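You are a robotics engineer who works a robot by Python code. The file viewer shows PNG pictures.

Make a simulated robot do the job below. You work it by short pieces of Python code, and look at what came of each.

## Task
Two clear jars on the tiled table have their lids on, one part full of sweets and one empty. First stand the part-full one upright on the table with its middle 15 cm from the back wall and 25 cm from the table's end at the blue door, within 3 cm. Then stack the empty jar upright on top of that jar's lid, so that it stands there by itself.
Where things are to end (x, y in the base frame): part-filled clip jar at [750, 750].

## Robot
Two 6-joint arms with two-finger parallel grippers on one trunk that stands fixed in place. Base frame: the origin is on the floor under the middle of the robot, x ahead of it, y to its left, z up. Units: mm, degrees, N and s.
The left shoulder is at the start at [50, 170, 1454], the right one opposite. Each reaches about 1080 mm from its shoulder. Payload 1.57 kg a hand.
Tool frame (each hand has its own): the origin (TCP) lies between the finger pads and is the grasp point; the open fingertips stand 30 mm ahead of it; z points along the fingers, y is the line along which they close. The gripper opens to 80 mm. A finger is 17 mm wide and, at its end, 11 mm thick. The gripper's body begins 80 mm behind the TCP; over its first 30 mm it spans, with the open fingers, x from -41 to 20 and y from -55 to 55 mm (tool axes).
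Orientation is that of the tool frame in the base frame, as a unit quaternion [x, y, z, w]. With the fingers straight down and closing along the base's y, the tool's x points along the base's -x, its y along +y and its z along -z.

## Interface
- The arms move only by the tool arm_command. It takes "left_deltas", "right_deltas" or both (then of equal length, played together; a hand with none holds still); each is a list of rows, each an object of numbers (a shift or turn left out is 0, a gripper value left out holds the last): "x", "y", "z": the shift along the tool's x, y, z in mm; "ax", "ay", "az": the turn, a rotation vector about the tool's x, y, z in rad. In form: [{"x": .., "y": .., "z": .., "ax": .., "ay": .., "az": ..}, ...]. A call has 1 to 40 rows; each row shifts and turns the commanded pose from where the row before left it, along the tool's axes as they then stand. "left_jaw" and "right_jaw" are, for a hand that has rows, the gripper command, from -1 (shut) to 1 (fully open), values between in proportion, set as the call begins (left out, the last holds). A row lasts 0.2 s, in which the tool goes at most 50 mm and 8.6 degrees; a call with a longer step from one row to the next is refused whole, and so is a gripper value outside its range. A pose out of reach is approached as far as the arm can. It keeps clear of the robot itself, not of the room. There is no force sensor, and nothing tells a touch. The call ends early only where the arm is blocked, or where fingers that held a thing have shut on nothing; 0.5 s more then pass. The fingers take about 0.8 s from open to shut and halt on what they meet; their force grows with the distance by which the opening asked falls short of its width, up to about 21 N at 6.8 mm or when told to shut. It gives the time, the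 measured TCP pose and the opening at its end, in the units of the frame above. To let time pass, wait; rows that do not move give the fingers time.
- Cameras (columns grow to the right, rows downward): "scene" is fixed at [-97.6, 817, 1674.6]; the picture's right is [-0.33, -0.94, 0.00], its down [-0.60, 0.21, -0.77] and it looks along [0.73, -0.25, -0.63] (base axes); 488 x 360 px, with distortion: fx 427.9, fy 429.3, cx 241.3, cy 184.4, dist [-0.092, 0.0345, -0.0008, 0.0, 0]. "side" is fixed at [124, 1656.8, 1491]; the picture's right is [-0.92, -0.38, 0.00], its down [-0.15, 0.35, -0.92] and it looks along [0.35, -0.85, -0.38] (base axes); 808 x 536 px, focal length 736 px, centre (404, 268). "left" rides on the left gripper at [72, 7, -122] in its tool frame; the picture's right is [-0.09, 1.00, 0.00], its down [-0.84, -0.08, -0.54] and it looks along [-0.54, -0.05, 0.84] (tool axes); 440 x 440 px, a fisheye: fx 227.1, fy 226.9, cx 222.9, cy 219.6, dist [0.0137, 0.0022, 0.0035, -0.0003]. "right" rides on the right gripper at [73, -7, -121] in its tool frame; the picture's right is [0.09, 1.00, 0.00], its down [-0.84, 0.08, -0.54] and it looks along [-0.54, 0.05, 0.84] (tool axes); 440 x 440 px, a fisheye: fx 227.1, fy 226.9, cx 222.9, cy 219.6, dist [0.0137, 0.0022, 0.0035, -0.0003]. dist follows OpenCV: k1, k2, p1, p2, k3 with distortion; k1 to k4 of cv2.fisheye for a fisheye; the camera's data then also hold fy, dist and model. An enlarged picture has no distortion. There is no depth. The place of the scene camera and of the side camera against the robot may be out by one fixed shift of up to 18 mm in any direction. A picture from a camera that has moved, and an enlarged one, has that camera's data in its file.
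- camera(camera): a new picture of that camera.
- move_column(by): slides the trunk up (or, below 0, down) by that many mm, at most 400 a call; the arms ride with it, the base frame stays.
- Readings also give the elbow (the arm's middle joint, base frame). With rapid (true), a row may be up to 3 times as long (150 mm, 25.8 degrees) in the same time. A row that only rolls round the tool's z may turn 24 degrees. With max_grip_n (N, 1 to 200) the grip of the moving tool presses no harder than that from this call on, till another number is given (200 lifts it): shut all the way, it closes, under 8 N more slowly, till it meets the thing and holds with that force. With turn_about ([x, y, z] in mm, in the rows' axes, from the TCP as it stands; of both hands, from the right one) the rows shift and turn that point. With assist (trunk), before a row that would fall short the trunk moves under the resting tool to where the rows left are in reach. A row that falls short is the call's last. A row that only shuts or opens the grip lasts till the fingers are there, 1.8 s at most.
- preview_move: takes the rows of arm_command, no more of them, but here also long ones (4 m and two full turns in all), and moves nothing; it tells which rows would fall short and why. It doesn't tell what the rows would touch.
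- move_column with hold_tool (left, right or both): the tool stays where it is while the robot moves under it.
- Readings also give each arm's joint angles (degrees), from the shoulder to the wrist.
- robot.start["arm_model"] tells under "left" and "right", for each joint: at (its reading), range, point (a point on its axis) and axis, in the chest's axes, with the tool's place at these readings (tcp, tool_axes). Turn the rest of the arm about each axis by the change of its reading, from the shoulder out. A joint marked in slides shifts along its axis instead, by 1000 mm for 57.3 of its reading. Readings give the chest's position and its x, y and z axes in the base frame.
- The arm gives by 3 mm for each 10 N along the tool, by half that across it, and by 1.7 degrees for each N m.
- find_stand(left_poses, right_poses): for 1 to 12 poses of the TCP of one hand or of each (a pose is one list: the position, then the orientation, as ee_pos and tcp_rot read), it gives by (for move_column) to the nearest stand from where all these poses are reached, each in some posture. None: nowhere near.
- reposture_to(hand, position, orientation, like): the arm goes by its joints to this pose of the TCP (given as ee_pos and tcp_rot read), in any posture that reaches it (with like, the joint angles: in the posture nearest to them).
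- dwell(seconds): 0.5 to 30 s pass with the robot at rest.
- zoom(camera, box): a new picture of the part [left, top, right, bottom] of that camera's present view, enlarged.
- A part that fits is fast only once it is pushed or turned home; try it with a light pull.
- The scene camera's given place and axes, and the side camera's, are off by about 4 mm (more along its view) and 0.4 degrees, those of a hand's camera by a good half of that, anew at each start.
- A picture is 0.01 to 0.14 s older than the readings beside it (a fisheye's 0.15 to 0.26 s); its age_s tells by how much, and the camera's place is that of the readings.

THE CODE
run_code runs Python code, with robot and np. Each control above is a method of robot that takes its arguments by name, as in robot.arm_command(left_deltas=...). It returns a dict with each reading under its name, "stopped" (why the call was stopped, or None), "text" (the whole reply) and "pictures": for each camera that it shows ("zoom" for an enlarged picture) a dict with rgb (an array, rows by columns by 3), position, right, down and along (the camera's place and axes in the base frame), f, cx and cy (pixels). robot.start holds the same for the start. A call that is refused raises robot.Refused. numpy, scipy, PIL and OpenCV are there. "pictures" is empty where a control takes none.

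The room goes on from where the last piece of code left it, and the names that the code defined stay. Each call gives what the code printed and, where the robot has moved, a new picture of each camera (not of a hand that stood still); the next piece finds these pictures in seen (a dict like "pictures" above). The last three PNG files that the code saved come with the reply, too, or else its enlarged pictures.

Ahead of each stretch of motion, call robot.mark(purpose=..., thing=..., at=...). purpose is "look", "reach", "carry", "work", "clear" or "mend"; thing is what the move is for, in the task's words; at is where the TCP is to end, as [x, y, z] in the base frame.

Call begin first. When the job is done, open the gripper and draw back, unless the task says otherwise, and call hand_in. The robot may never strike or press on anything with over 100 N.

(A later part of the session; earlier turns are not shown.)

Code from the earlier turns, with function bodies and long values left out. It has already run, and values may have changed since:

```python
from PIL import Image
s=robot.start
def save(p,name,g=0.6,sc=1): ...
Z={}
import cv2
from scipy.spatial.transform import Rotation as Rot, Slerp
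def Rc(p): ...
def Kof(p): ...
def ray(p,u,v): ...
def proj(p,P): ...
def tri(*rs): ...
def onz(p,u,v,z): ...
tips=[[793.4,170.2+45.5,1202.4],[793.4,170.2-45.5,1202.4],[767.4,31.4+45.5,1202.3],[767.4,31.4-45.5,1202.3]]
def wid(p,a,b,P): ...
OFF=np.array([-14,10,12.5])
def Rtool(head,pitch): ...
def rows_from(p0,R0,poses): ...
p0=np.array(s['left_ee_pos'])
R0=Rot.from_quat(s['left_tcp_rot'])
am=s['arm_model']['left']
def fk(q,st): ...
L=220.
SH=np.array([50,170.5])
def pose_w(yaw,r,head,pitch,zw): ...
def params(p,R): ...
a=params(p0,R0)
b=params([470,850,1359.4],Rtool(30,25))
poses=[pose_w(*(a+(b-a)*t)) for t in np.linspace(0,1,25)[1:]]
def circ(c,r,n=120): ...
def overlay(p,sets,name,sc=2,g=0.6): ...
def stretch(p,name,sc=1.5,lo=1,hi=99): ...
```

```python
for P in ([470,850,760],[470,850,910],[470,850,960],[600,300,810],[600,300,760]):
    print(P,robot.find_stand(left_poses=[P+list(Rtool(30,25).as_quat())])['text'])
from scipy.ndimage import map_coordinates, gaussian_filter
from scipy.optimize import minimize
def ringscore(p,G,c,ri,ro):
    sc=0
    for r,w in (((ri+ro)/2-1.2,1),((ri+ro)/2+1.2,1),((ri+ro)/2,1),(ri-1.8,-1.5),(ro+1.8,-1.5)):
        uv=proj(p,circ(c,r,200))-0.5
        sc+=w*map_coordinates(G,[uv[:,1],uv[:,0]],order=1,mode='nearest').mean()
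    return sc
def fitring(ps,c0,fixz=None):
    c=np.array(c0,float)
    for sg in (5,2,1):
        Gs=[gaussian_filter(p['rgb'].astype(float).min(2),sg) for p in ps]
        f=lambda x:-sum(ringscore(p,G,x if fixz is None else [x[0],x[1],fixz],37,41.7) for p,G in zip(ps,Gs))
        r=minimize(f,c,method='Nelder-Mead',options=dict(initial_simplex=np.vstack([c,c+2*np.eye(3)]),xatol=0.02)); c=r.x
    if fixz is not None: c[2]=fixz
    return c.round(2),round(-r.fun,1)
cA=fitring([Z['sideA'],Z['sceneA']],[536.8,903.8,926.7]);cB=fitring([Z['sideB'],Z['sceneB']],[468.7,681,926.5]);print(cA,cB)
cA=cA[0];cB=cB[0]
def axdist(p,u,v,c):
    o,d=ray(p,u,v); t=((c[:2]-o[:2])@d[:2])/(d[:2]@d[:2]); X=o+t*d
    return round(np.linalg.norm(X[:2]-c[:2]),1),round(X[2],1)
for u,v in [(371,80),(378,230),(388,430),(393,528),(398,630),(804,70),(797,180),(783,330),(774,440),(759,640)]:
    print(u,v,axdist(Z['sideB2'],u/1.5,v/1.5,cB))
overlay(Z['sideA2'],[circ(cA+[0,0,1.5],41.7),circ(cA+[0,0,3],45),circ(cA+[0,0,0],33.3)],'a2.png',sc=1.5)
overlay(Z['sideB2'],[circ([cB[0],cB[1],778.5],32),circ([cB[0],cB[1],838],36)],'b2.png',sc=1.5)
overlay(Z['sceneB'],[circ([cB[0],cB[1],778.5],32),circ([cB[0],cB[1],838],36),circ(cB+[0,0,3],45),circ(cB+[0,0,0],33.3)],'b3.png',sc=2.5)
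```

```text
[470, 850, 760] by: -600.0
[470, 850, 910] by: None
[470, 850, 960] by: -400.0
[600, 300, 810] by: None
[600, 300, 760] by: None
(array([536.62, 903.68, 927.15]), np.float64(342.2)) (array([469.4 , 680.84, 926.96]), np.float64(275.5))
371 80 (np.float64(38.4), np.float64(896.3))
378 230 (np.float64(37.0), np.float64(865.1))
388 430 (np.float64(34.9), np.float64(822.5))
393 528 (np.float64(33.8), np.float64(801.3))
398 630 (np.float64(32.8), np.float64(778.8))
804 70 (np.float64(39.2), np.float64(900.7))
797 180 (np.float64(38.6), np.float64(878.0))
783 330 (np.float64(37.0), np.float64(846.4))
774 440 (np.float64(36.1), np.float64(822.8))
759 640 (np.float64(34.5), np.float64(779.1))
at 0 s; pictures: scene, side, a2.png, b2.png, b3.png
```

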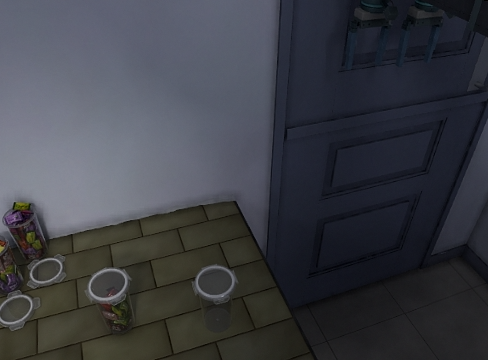

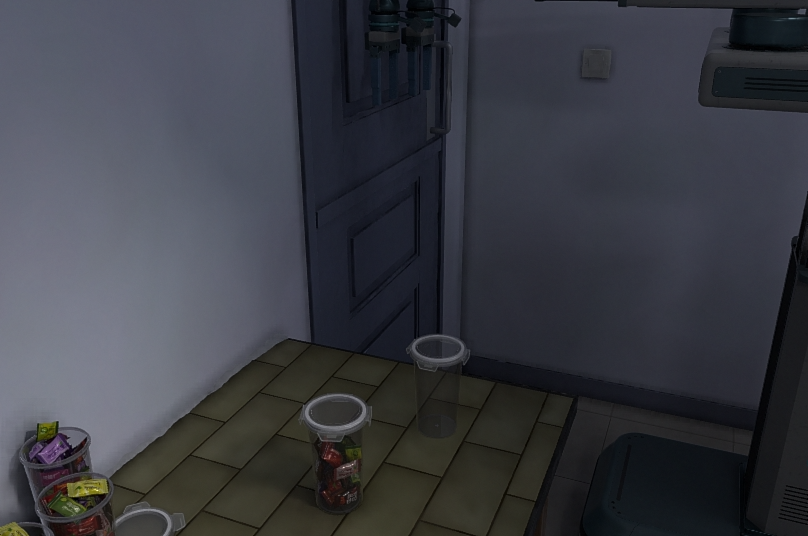

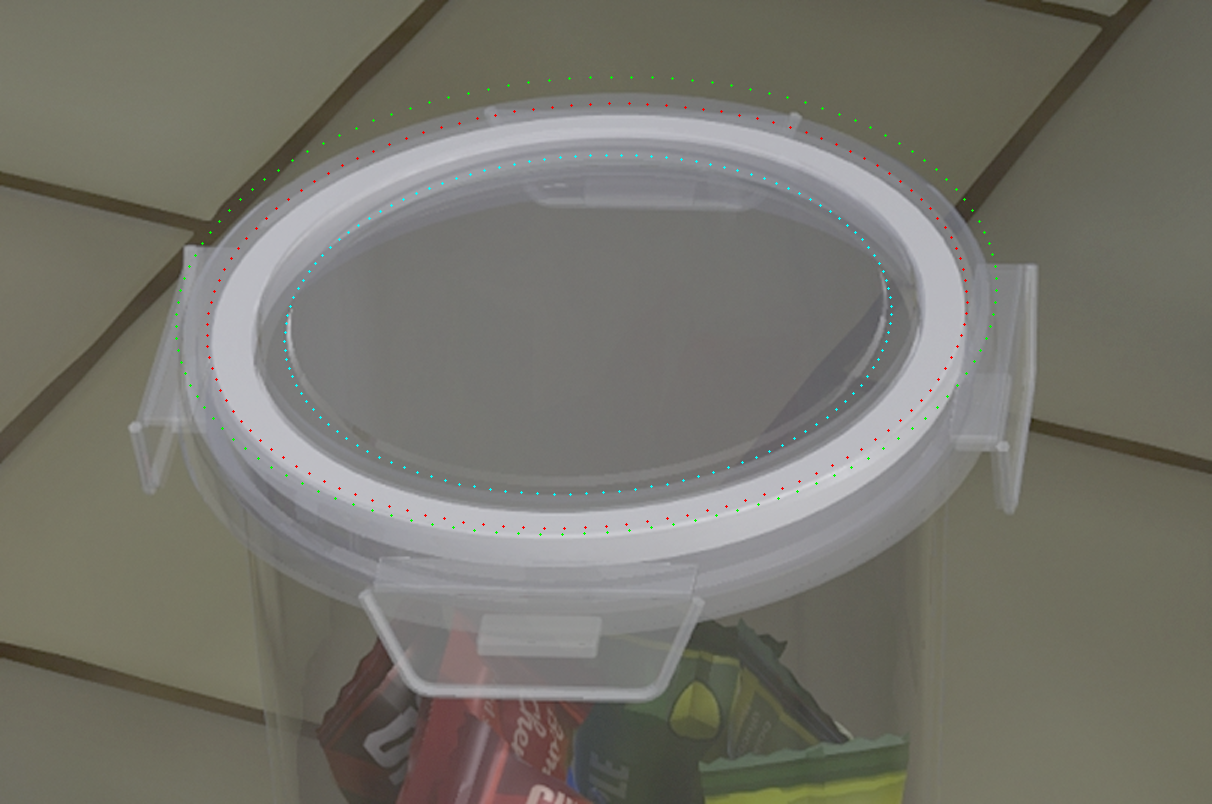

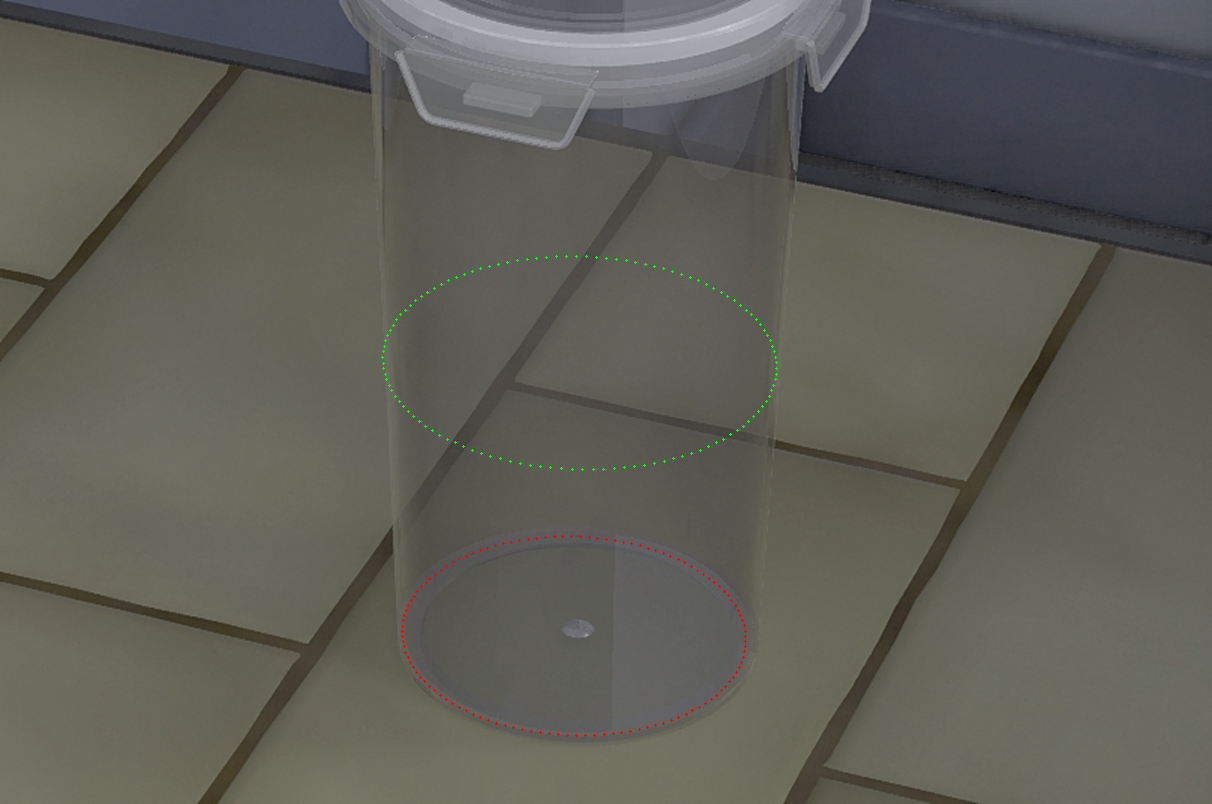

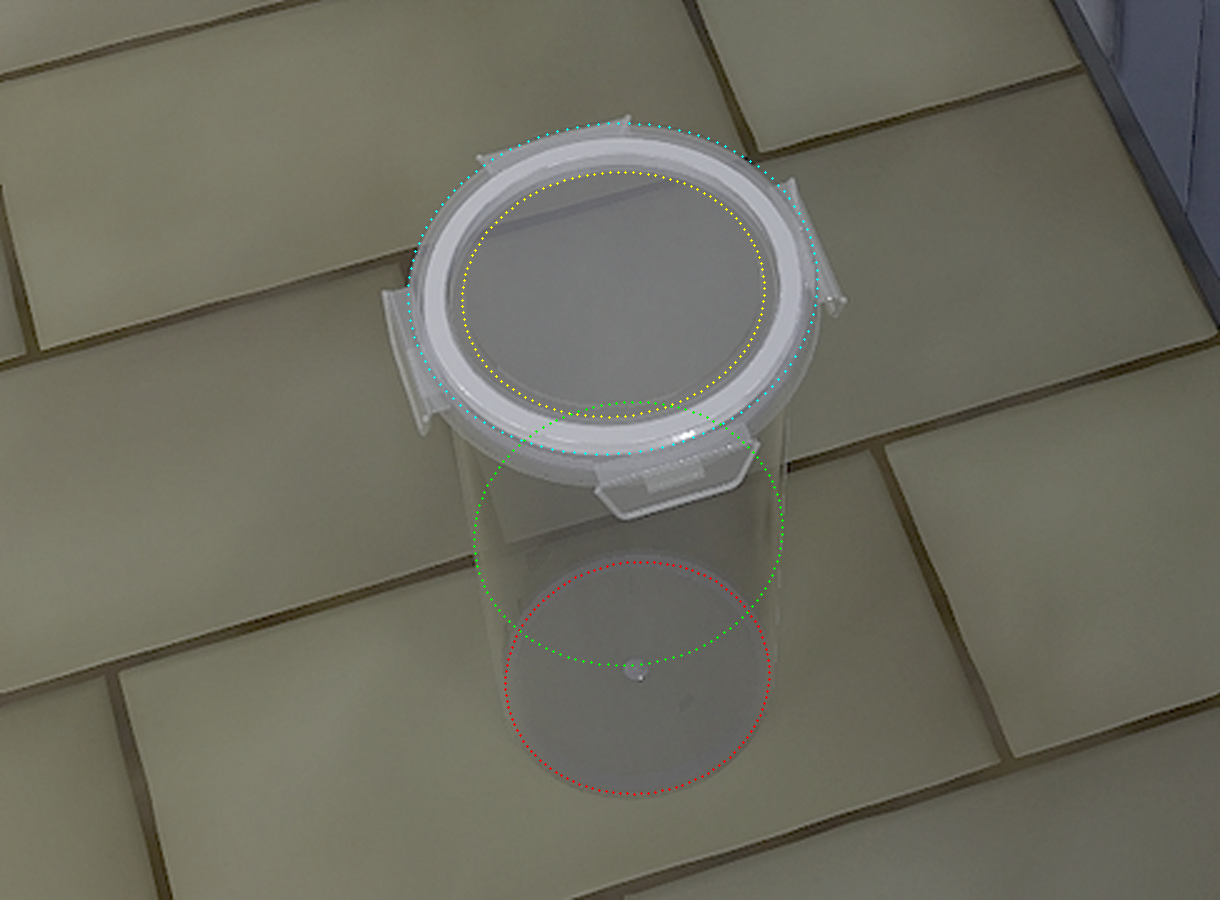

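```python
A=cA-OFF; B=cB-OFF; print(A,B)
PITCH=25
def fwd(h): return np.array([np.cos(np.radians(h)),np.sin(np.radians(h)),0])
def ease(n,ramp=0.3):
    t=(np.arange(n)+0.5)/n; v=np.minimum(1,np.minimum(t,1-t)/ramp); return np.cumsum(v)/v.sum()
def cur(st): return np.array(st['left_ee_pos'],float),Rot.from_quat(st['left_tcp_rot'])
def steps(rows): return max(np.linalg.norm([r['x'],r['y'],r['z']]) for r in rows),max(np.degrees(np.linalg.norm([r['ax'],r['ay'],r['az']])) for r in rows)
def show(st):
    print(st['stopped'],st['clock'],st['left_ee_pos'],params(*cur(st)).round(1),st['left_grip_width'],st['left_joint angles'],st['chest position'],st['right_ee_pos'])
pre=A-85*fwd(30); pre[2]=a[4]-L*np.sin(np.radians(PITCH))
b=params(pre,Rtool(30,PITCH))
poses=[pose_w(*(a+(b-a)*t)) for t in ease(24,0.22)]
rows=rows_from(p0,R0,poses); print(steps(rows),max(p[0] for p,_ in poses))
pv=robot.preview_move(left_deltas=rows)['text']; print(pv)
if 'every row' in pv and steps(rows)[0]<50:
    robot.mark(purpose='reach',thing='part-full jar',at=[float(pre[0]),float(pre[1]),820.])
    st=robot.arm_command(left_deltas=rows,left_jaw=1); show(st)
    if st['stopped'] is None:
        st=robot.move_column(by=-400); show(st)
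print(pre)
```

```text
[550.62 893.68 914.65] [483.4  670.84 914.46]
(np.float64(45.3961631635577), np.float64(3.815515869005074)) 803.2569133349842
every row is in reach
None 5.9 [475.6, 851.3, 1358.1] [  66.5  634.5   29.8   25.2 1451.8] 80.0 [66.6, 0.0, 5.1, 8.3, 52.0, -43.4, -60.4] [2.0, 1.6, 1452.9] [767.3, 31.9, 1232.7]
None 11.1 [476.2, 852.7, 958.6] [  66.5  635.9   29.9   25.2 1052.1] 80.0 [66.6, 0.0, 5.1, 8.3, 52.0, -43.5, -60.3] [1.1, 1.0, 1053.7] [767.2, 31.3, 833.5]
[ 477.00784068  851.18       1359.42310242]
at 11 s; pictures: scene, right, left, side
```

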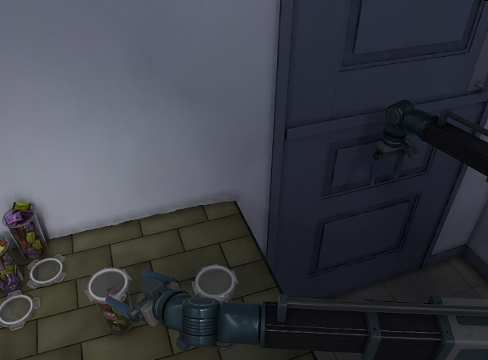

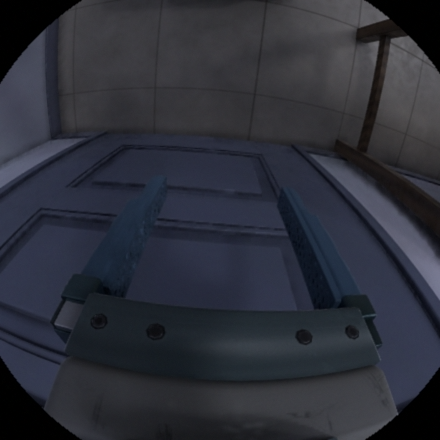

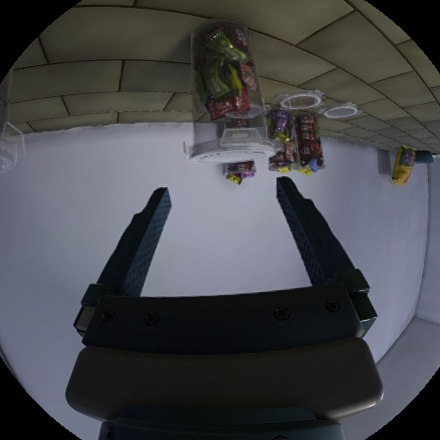

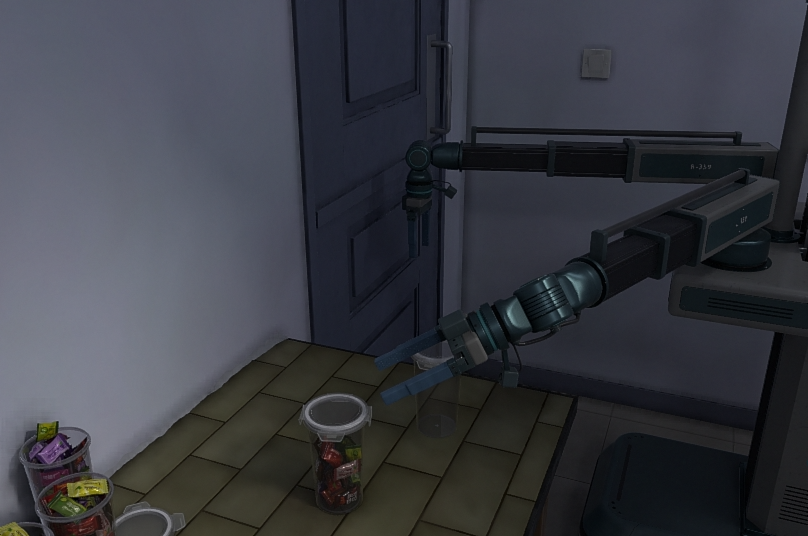

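```python
st1=st; seen1=dict(seen)
def zoom(cam,box): return robot.zoom(camera=cam,box=box)['pictures']['zoom']
def tippts(st,w=None):
    p,R=cur(st); w=(w or st['left_grip_width'])/2; out=[]
    for sg in (1,-1):
        for x in (-8.5,8.5):
            for y in (w,w+11):
                for z in (30,20,10,0): out.append(p+R.apply([x,sg*y,z]))
    return np.array(out)
Z['s1']=zoom('side',[345,335,445,425]); Z['c1']=zoom('scene',[95,255,175,325]); Z['l1']=zoom('left',[130,10,330,210])
overlay(Z['s1'],[tippts(st)+OFF],'s1.png',sc=1.5,g=0.5); overlay(Z['c1'],[tippts(st)+OFF],'c1.png',sc=2.5,g=0.5)
def jarm(c): return [circ(c+[0,0,0.5],41.5),circ(c+[0,0,-149],32.3),circ(c+[0,0,-89],36.3),circ(c+[0,0,-29],38.8)]
overlay(Z['l1'],jarm(A)+[tippts(st)],'l1.png',sc=2.2,g=0.55)
```

```text
at 11 s; pictures: s1.png, c1.png, l1.png
```

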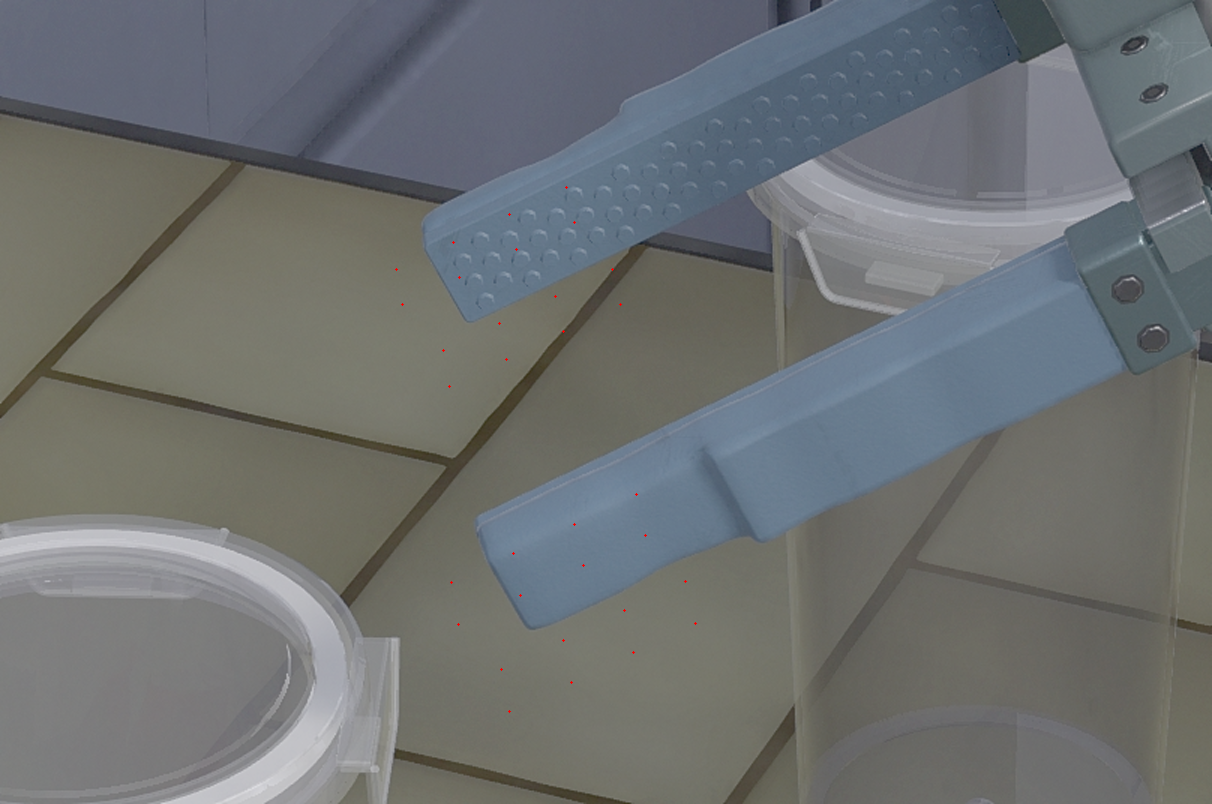

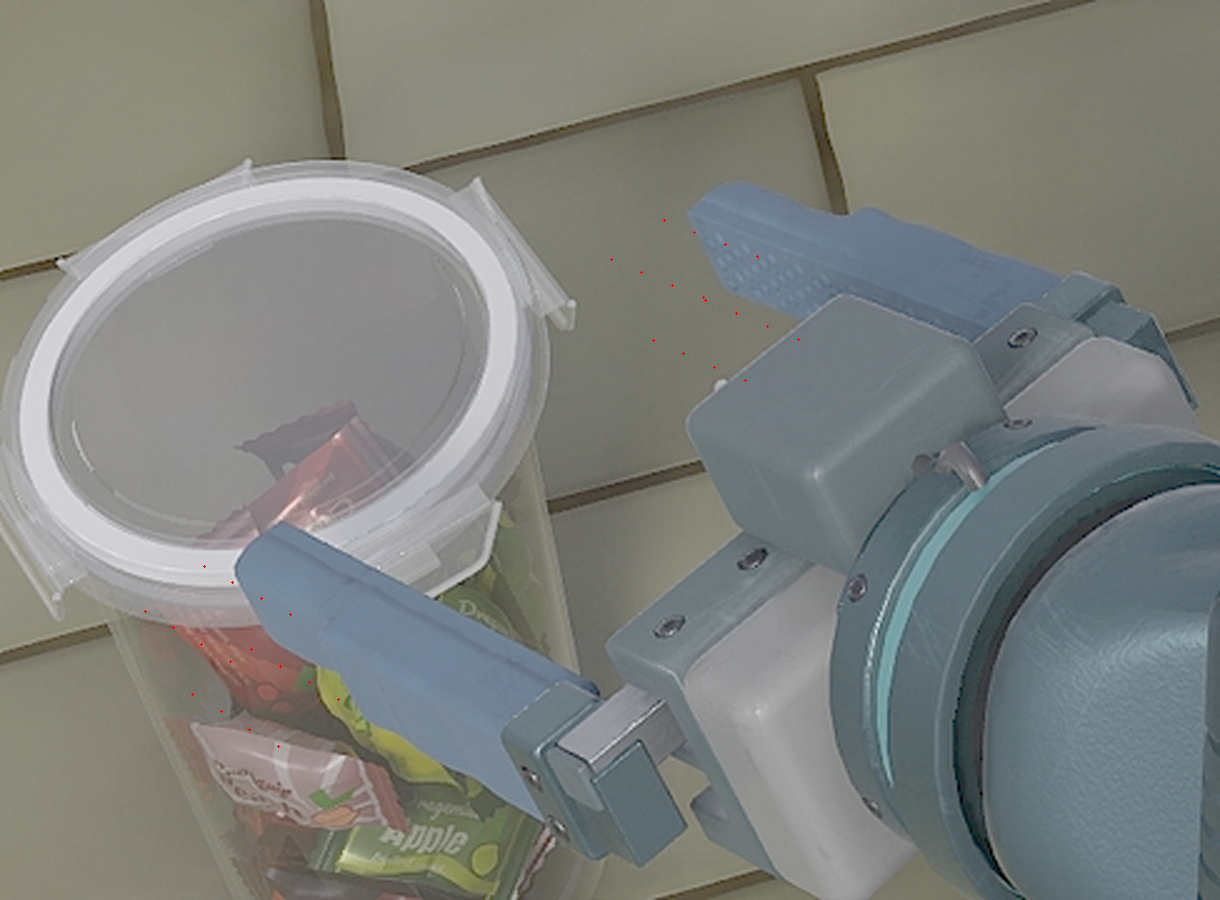

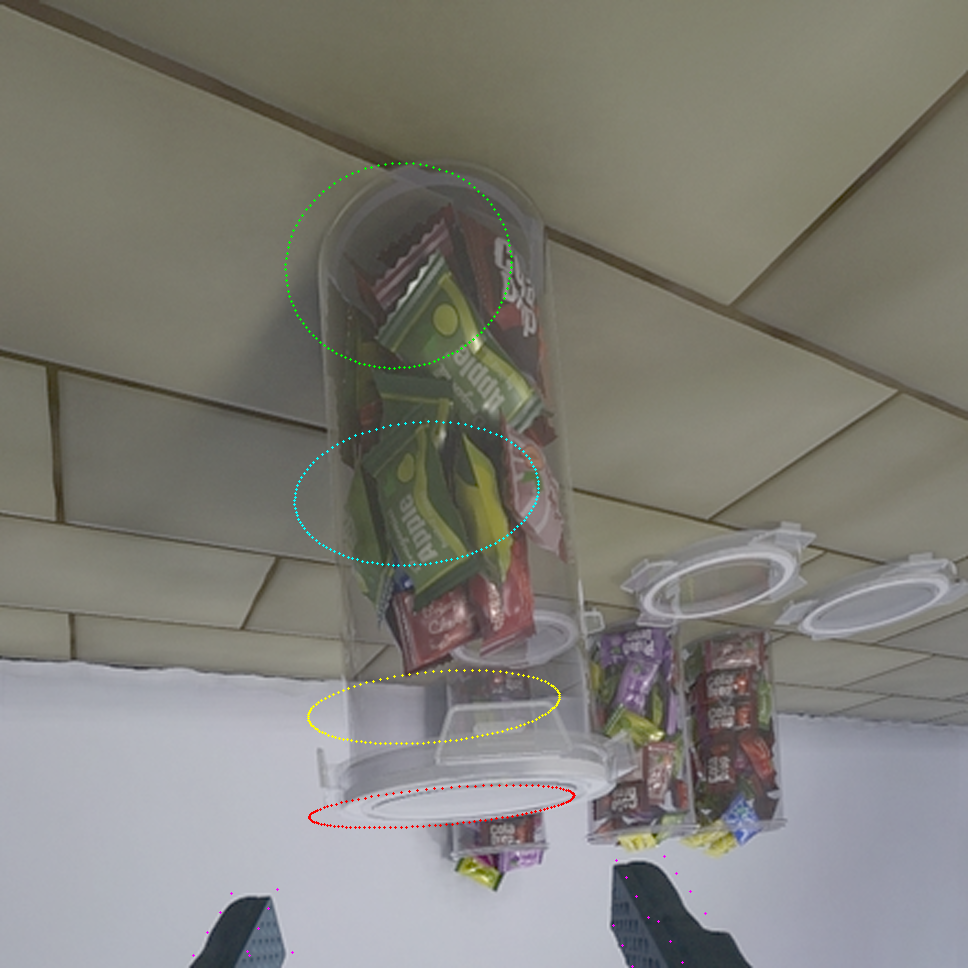

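```python
p,R=cur(st)
offs=[]
for t,u,v in [((8.5,-40,30),(470,323),(729,292)),((-8.5,-40,30),(424,243),(688,212)),((-8.5,40,30),(475,518),(280,519))]:
    X,e=tri(ray(Z['s1'],u[0]/1.5,u[1]/1.5),ray(Z['c1'],v[0]/2.5,v[1]/2.5)); o=X-(p+R.apply(t)); offs.append(o); print(X,o.round(1),e)
OFF1=np.mean(offs,0); A1=cA-OFF1; print(A1)
overlay(Z['l1'],jarm(A1)+[tippts(st)],'l1.png',sc=2.2,g=0.55)
print(fk(st['left_joint angles'],st)[0],st['chest axes'])
print({k:v for k,v in Z['l1'].items() if k!='rgb'}, R.inv().apply(Z['l1']['position']-p))
```

```text
[505.3 826.  954.3] [-11.3  -3.7  16. ] [np.float64(0.2), np.float64(0.2)]
[511.4 829.7 969.5] [-11.4  -3.6  15.9] [np.float64(0.3), np.float64(0.3)]
[471.  900.1 969.4] [-12.   -2.6  16. ] [np.float64(0.3), np.float64(0.3)]
[548.164962   906.97891501 911.19393661]
[473.46702115 851.3142707  960.73362232] [[1.0, 0.0, -0.0011], [0.0, 1.0, -0.0012], [0.0011, 0.0012, 1.0]]
{'position': array([350.8, 787.2, 945. ]), 'right': array([-0.4623,  0.883 ,  0.0811]), 'down': array([-0.08  , -0.1327,  0.9879]), 'along': array([0.8831, 0.4502, 0.1319]), 'f': 314.9, 'cx': 201.6, 'cy': 453.1, 'age_s': 0.194} [  72.39754796    5.65921097 -122.17585023]
at 11 s; pictures: l1.png
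```

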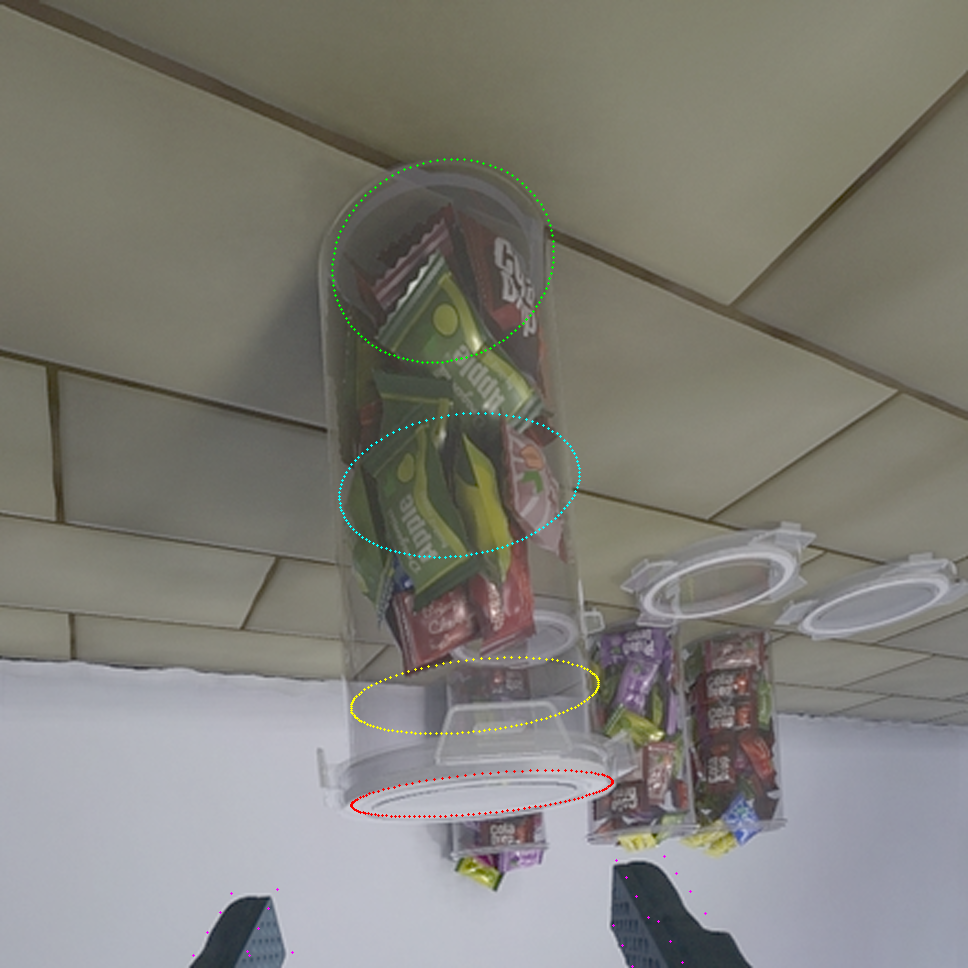

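```python
robot.mark(purpose='reach',thing='part-full jar',at=[476.,852.,817.])
st=robot.move_column(by=-141); show(st); st2=st
p,R=cur(st)
Z['s2']=zoom('side',[305,415,425,520]); Z['c2']=zoom('scene',[85,280,175,360]); Z['l2']=zoom('left',[125,110,325,310])
overlay(Z['s2'],[tippts(st)+OFF1],'s1.png',sc=1.5,g=0.5); overlay(Z['c2'],[tippts(st)+OFF1],'c1.png',sc=2.5,g=0.5)
overlay(Z['l2'],jarm(A1)+[tippts(st)],'l1.png',sc=2.2,g=0.55)
print(R.inv().apply(Z['l2']['position']-p))
```

```text
None 13.3 [474.6, 851.9, 818.5] [ 66.6 634.5  29.8  25.1 911.7] 80.0 [66.6, 0.0, 5.1, 8.3, 52.1, -43.4, -60.4] [1.7, 1.5, 913.8] [765.7, 31.3, 691.9]
[  72.87057814    6.26052752 -122.08937151]
at 13 s; pictures: scene, right, left, side, s1.png, c1.png, l1.png
```

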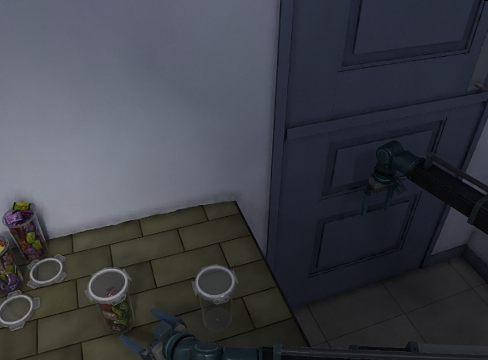

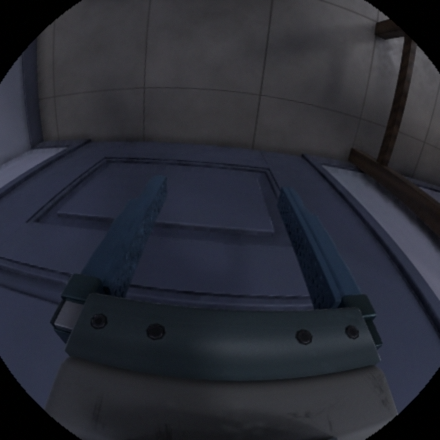

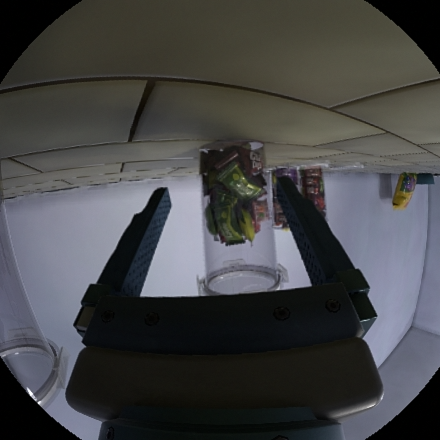

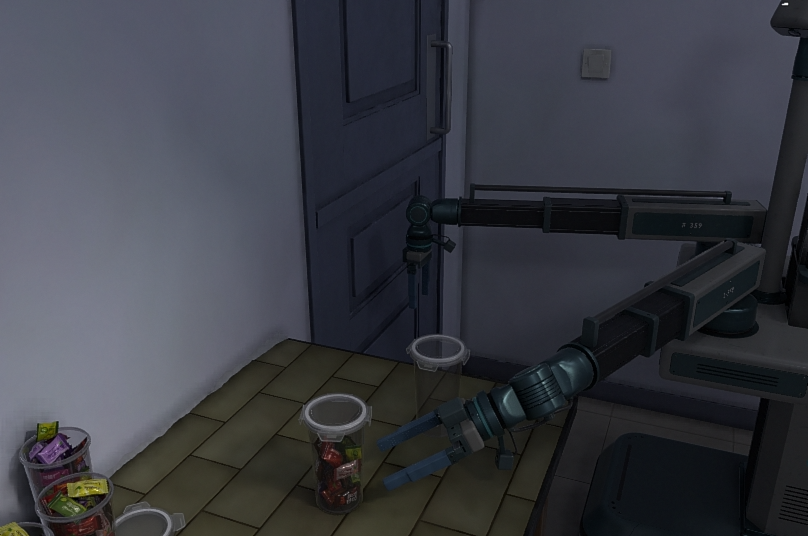

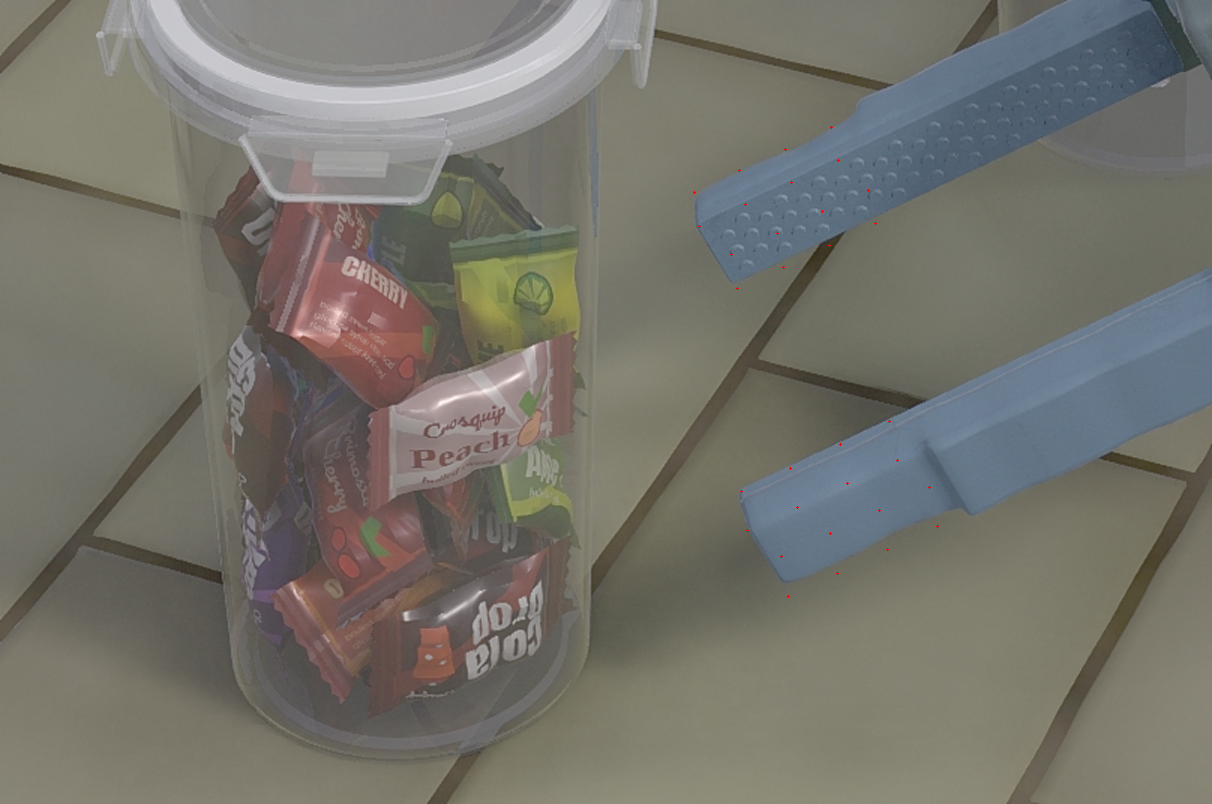

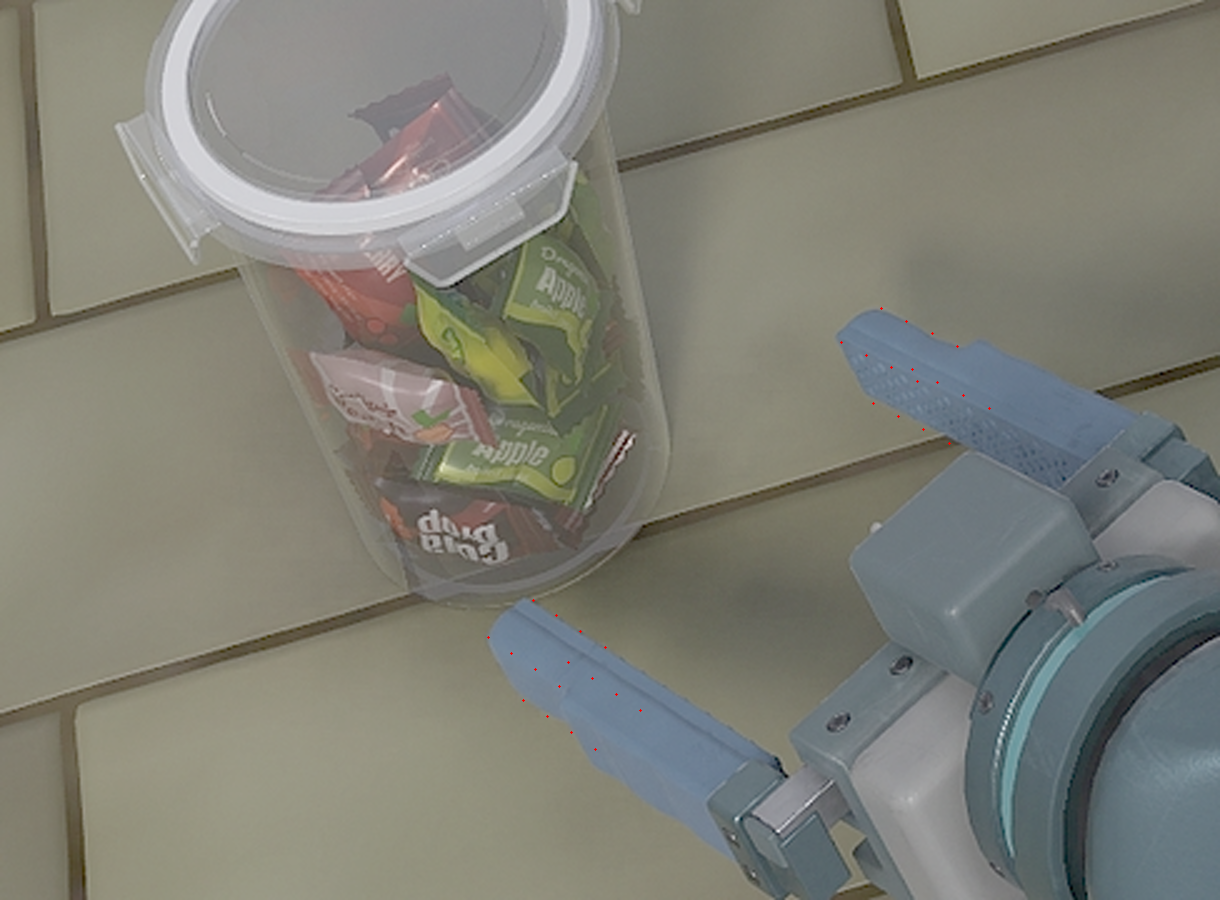

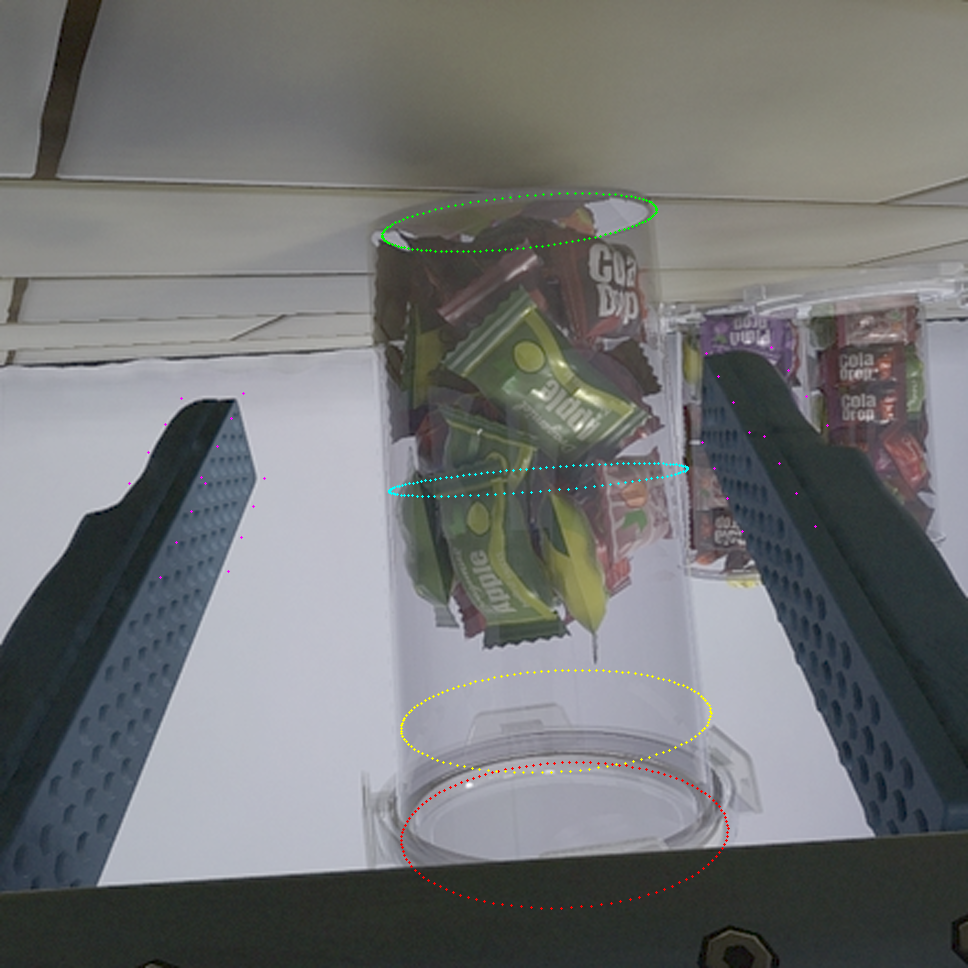

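```python
PT=25.1
def sstep(x): x=np.clip(x,0,1); return x*x*(3-2*x)
def lat(h): return fwd(h+90)
def go(p_start,h_start,poses,**kw):
    rows=rows_from(p_start,Rtool(h_start,PT),[(q,Rtool(h,PT)) for q,h in poses])
    pv=robot.preview_move(left_deltas=rows)['text']; print(steps(rows),pv)
    assert 'every row' in pv
    r=robot.arm_command(left_deltas=rows,**kw); show(r); return r
p,R=cur(st); h=29.85
poses=[(p+fwd(h)*83*t+lat(h)*10.5*sstep(83*t/24),h) for t in ease(12,0.4)]
robot.mark(purpose='reach',thing='part-full jar',at=[float(v) for v in poses[-1][0]])
st=go(p,h,poses); st3=st
p,R=cur(st)
Z['s2']=zoom('side',[285,385,425,520]); Z['c2']=zoom('scene',[75,260,175,350]); Z['l2']=zoom('left',[125,95,325,295])
overlay(Z['s2'],[tippts(st)+OFF1]+jarm(cA),'s1.png',sc=1.5,g=0.5); overlay(Z['c2'],[tippts(st)+OFF1]+jarm(cA),'c1.png',sc=2.5,g=0.5)
overlay(Z['l2'],jarm(A1)+[tippts(st)],'l1.png',sc=2.2,g=0.55)
print(fitring([Z['s2'],Z['c2']],cA),cA)
```

```text
(np.float64(11.514450867052092), np.float64(0.0)) every row is in reach
None 16.7 [541.2, 903.7, 816.8] [ 63.4 709.7  29.7  25.1 910. ] 80.0 [63.3, 0.0, 7.3, 10.4, 49.8, -40.9, -57.4] [1.8, 1.6, 913.7] [765.7, 31.3, 691.8]
(array([536.58, 903.75, 927.25]), np.float64(351.1)) [536.62 903.68 927.15]
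at 17 s; pictures: scene, left, side, s1.png, c1.png, l1.png
```

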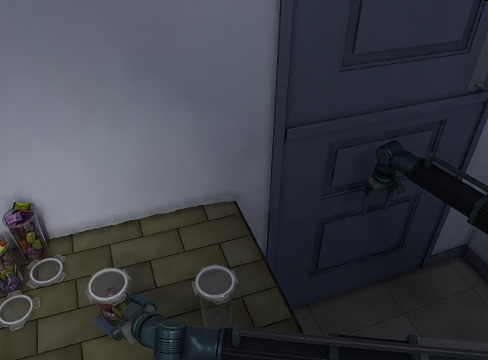

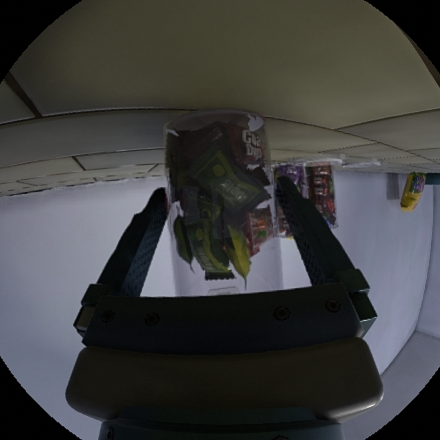

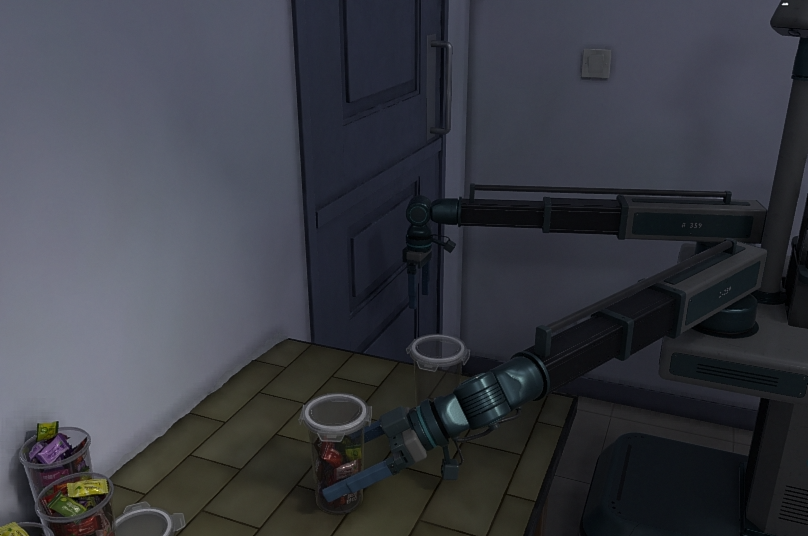

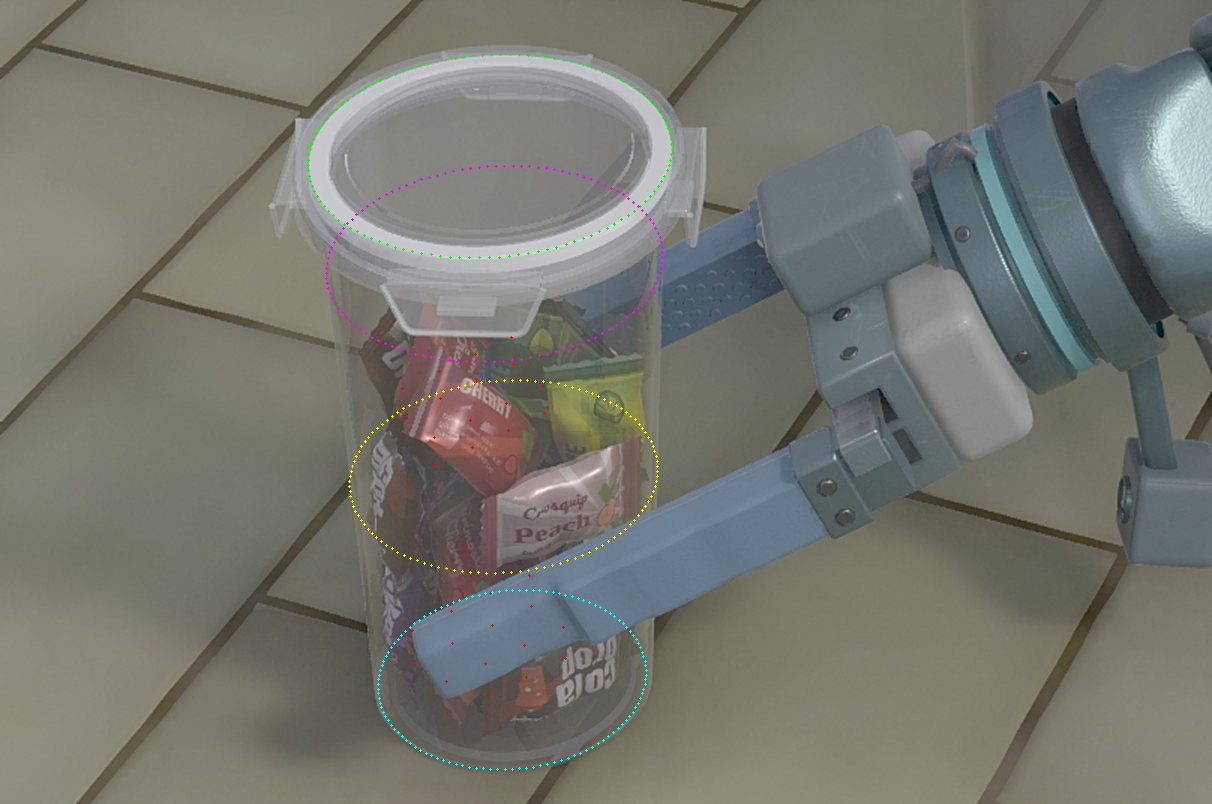

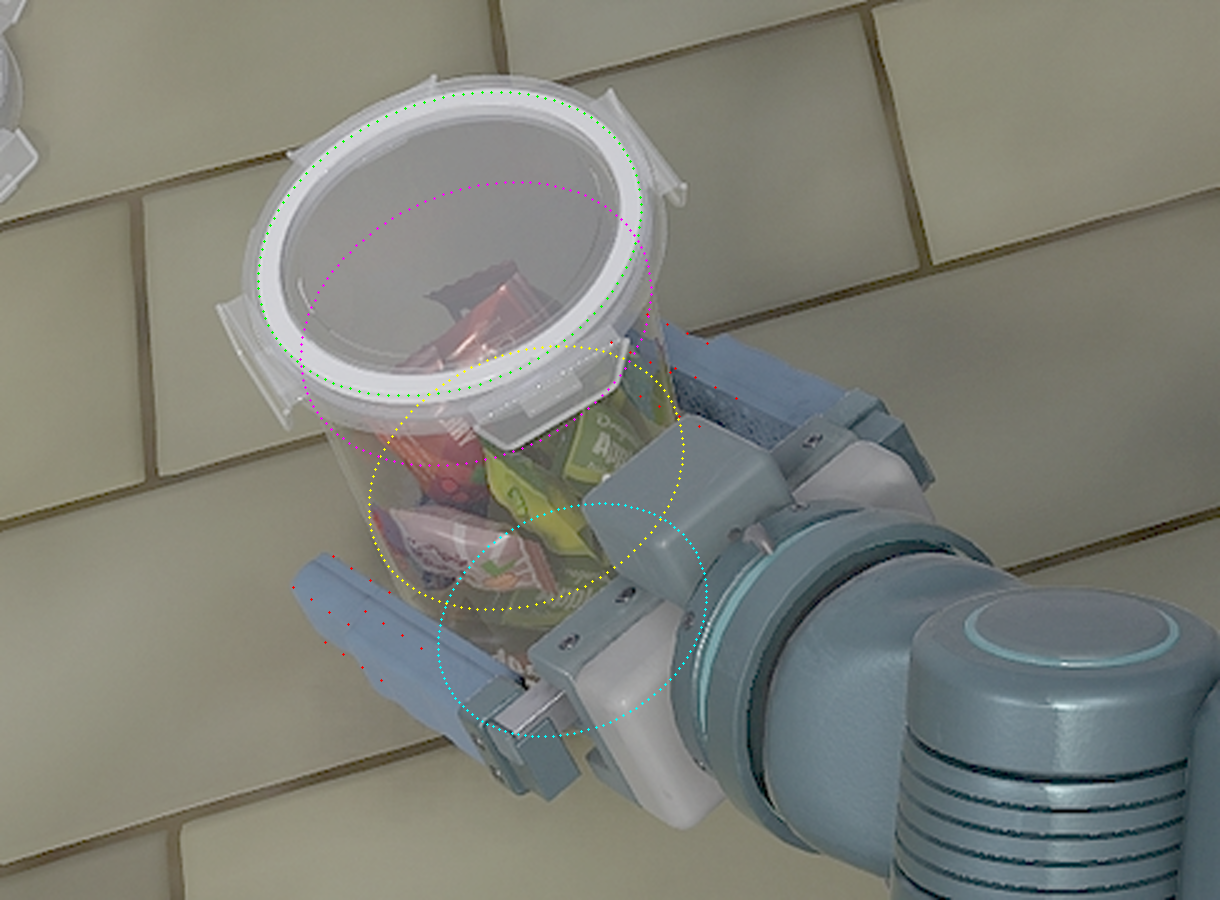

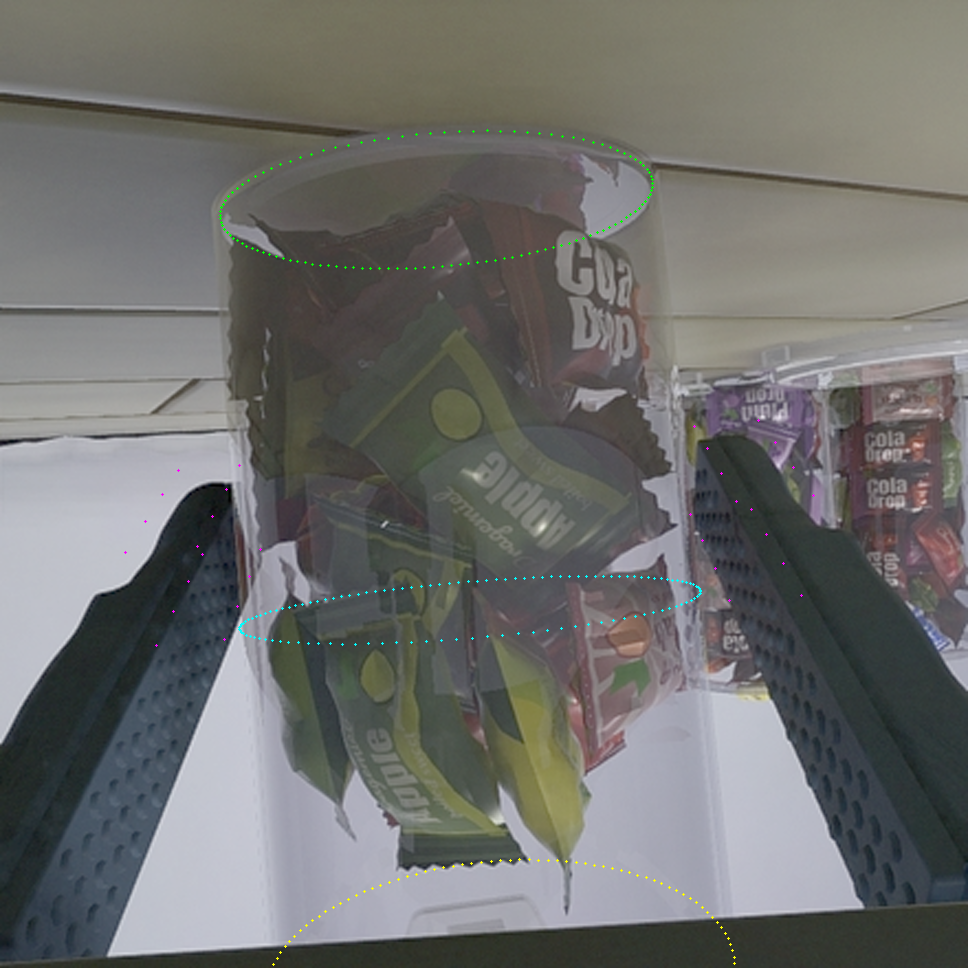

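```python
st=robot.arm_command(left_deltas=[dict(z=0)],left_jaw=-1,max_grip_n=18); show(st); st4=st
if 66<st['left_grip_width']<77:
    robot.mark(purpose='carry',thing='part-full jar',at=[746.,743.,817.])
    st=robot.move_column(by=150); show(st); st5=st
def ringnow(c,half=(60,42)):
    u=proj(s['pictures']['side'],c)[0]; v=proj(s['pictures']['scene'],c)[0]
    z1=zoom('side',[int(u[0]-half[0]),int(u[1]-35),int(u[0]+half[0]),int(min(536,u[1]+115))])
    z2=zoom('scene',[int(v[0]-half[1]),int(v[1]-28),int(v[0]+half[1]),int(min(360,v[1]+66))])
    r=fitring([z1,z2],c); return r,z1,z2
r,z1,z2=ringnow(cA+[0,0,150]); print(r,r[0]-cA)
overlay(z1,jarm(r[0]),'s1.png',sc=1.5,g=0.5); overlay(z2,jarm(r[0]),'c1.png',sc=2,g=0.5)
```

```text
None 17.7 [542.9, 904.2, 818.5] [ 63.2 710.4  30.   25.1 911.9] 73.7 [63.2, 0.0, 7.3, 10.4, 49.7, -40.8, -57.4] [1.9, 1.7, 913.7] [765.8, 31.4, 691.7]
None 19.9 [543.8, 902.0, 968.5] [  63.1  708.6   30.    24.9 1061. ] 73.7 [63.2, 0.0, 7.3, 10.4, 49.9, -40.7, -57.5] [1.1, 1.5, 1062.7] [766.3, 31.0, 841.3]
(array([ 536.6 ,  904.76, 1075.24]), np.float64(293.2)) [-2.0000e-02  1.0800e+00  1.4809e+02]
at 20 s; pictures: scene, right, left, side, s1.png, c1.png
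```

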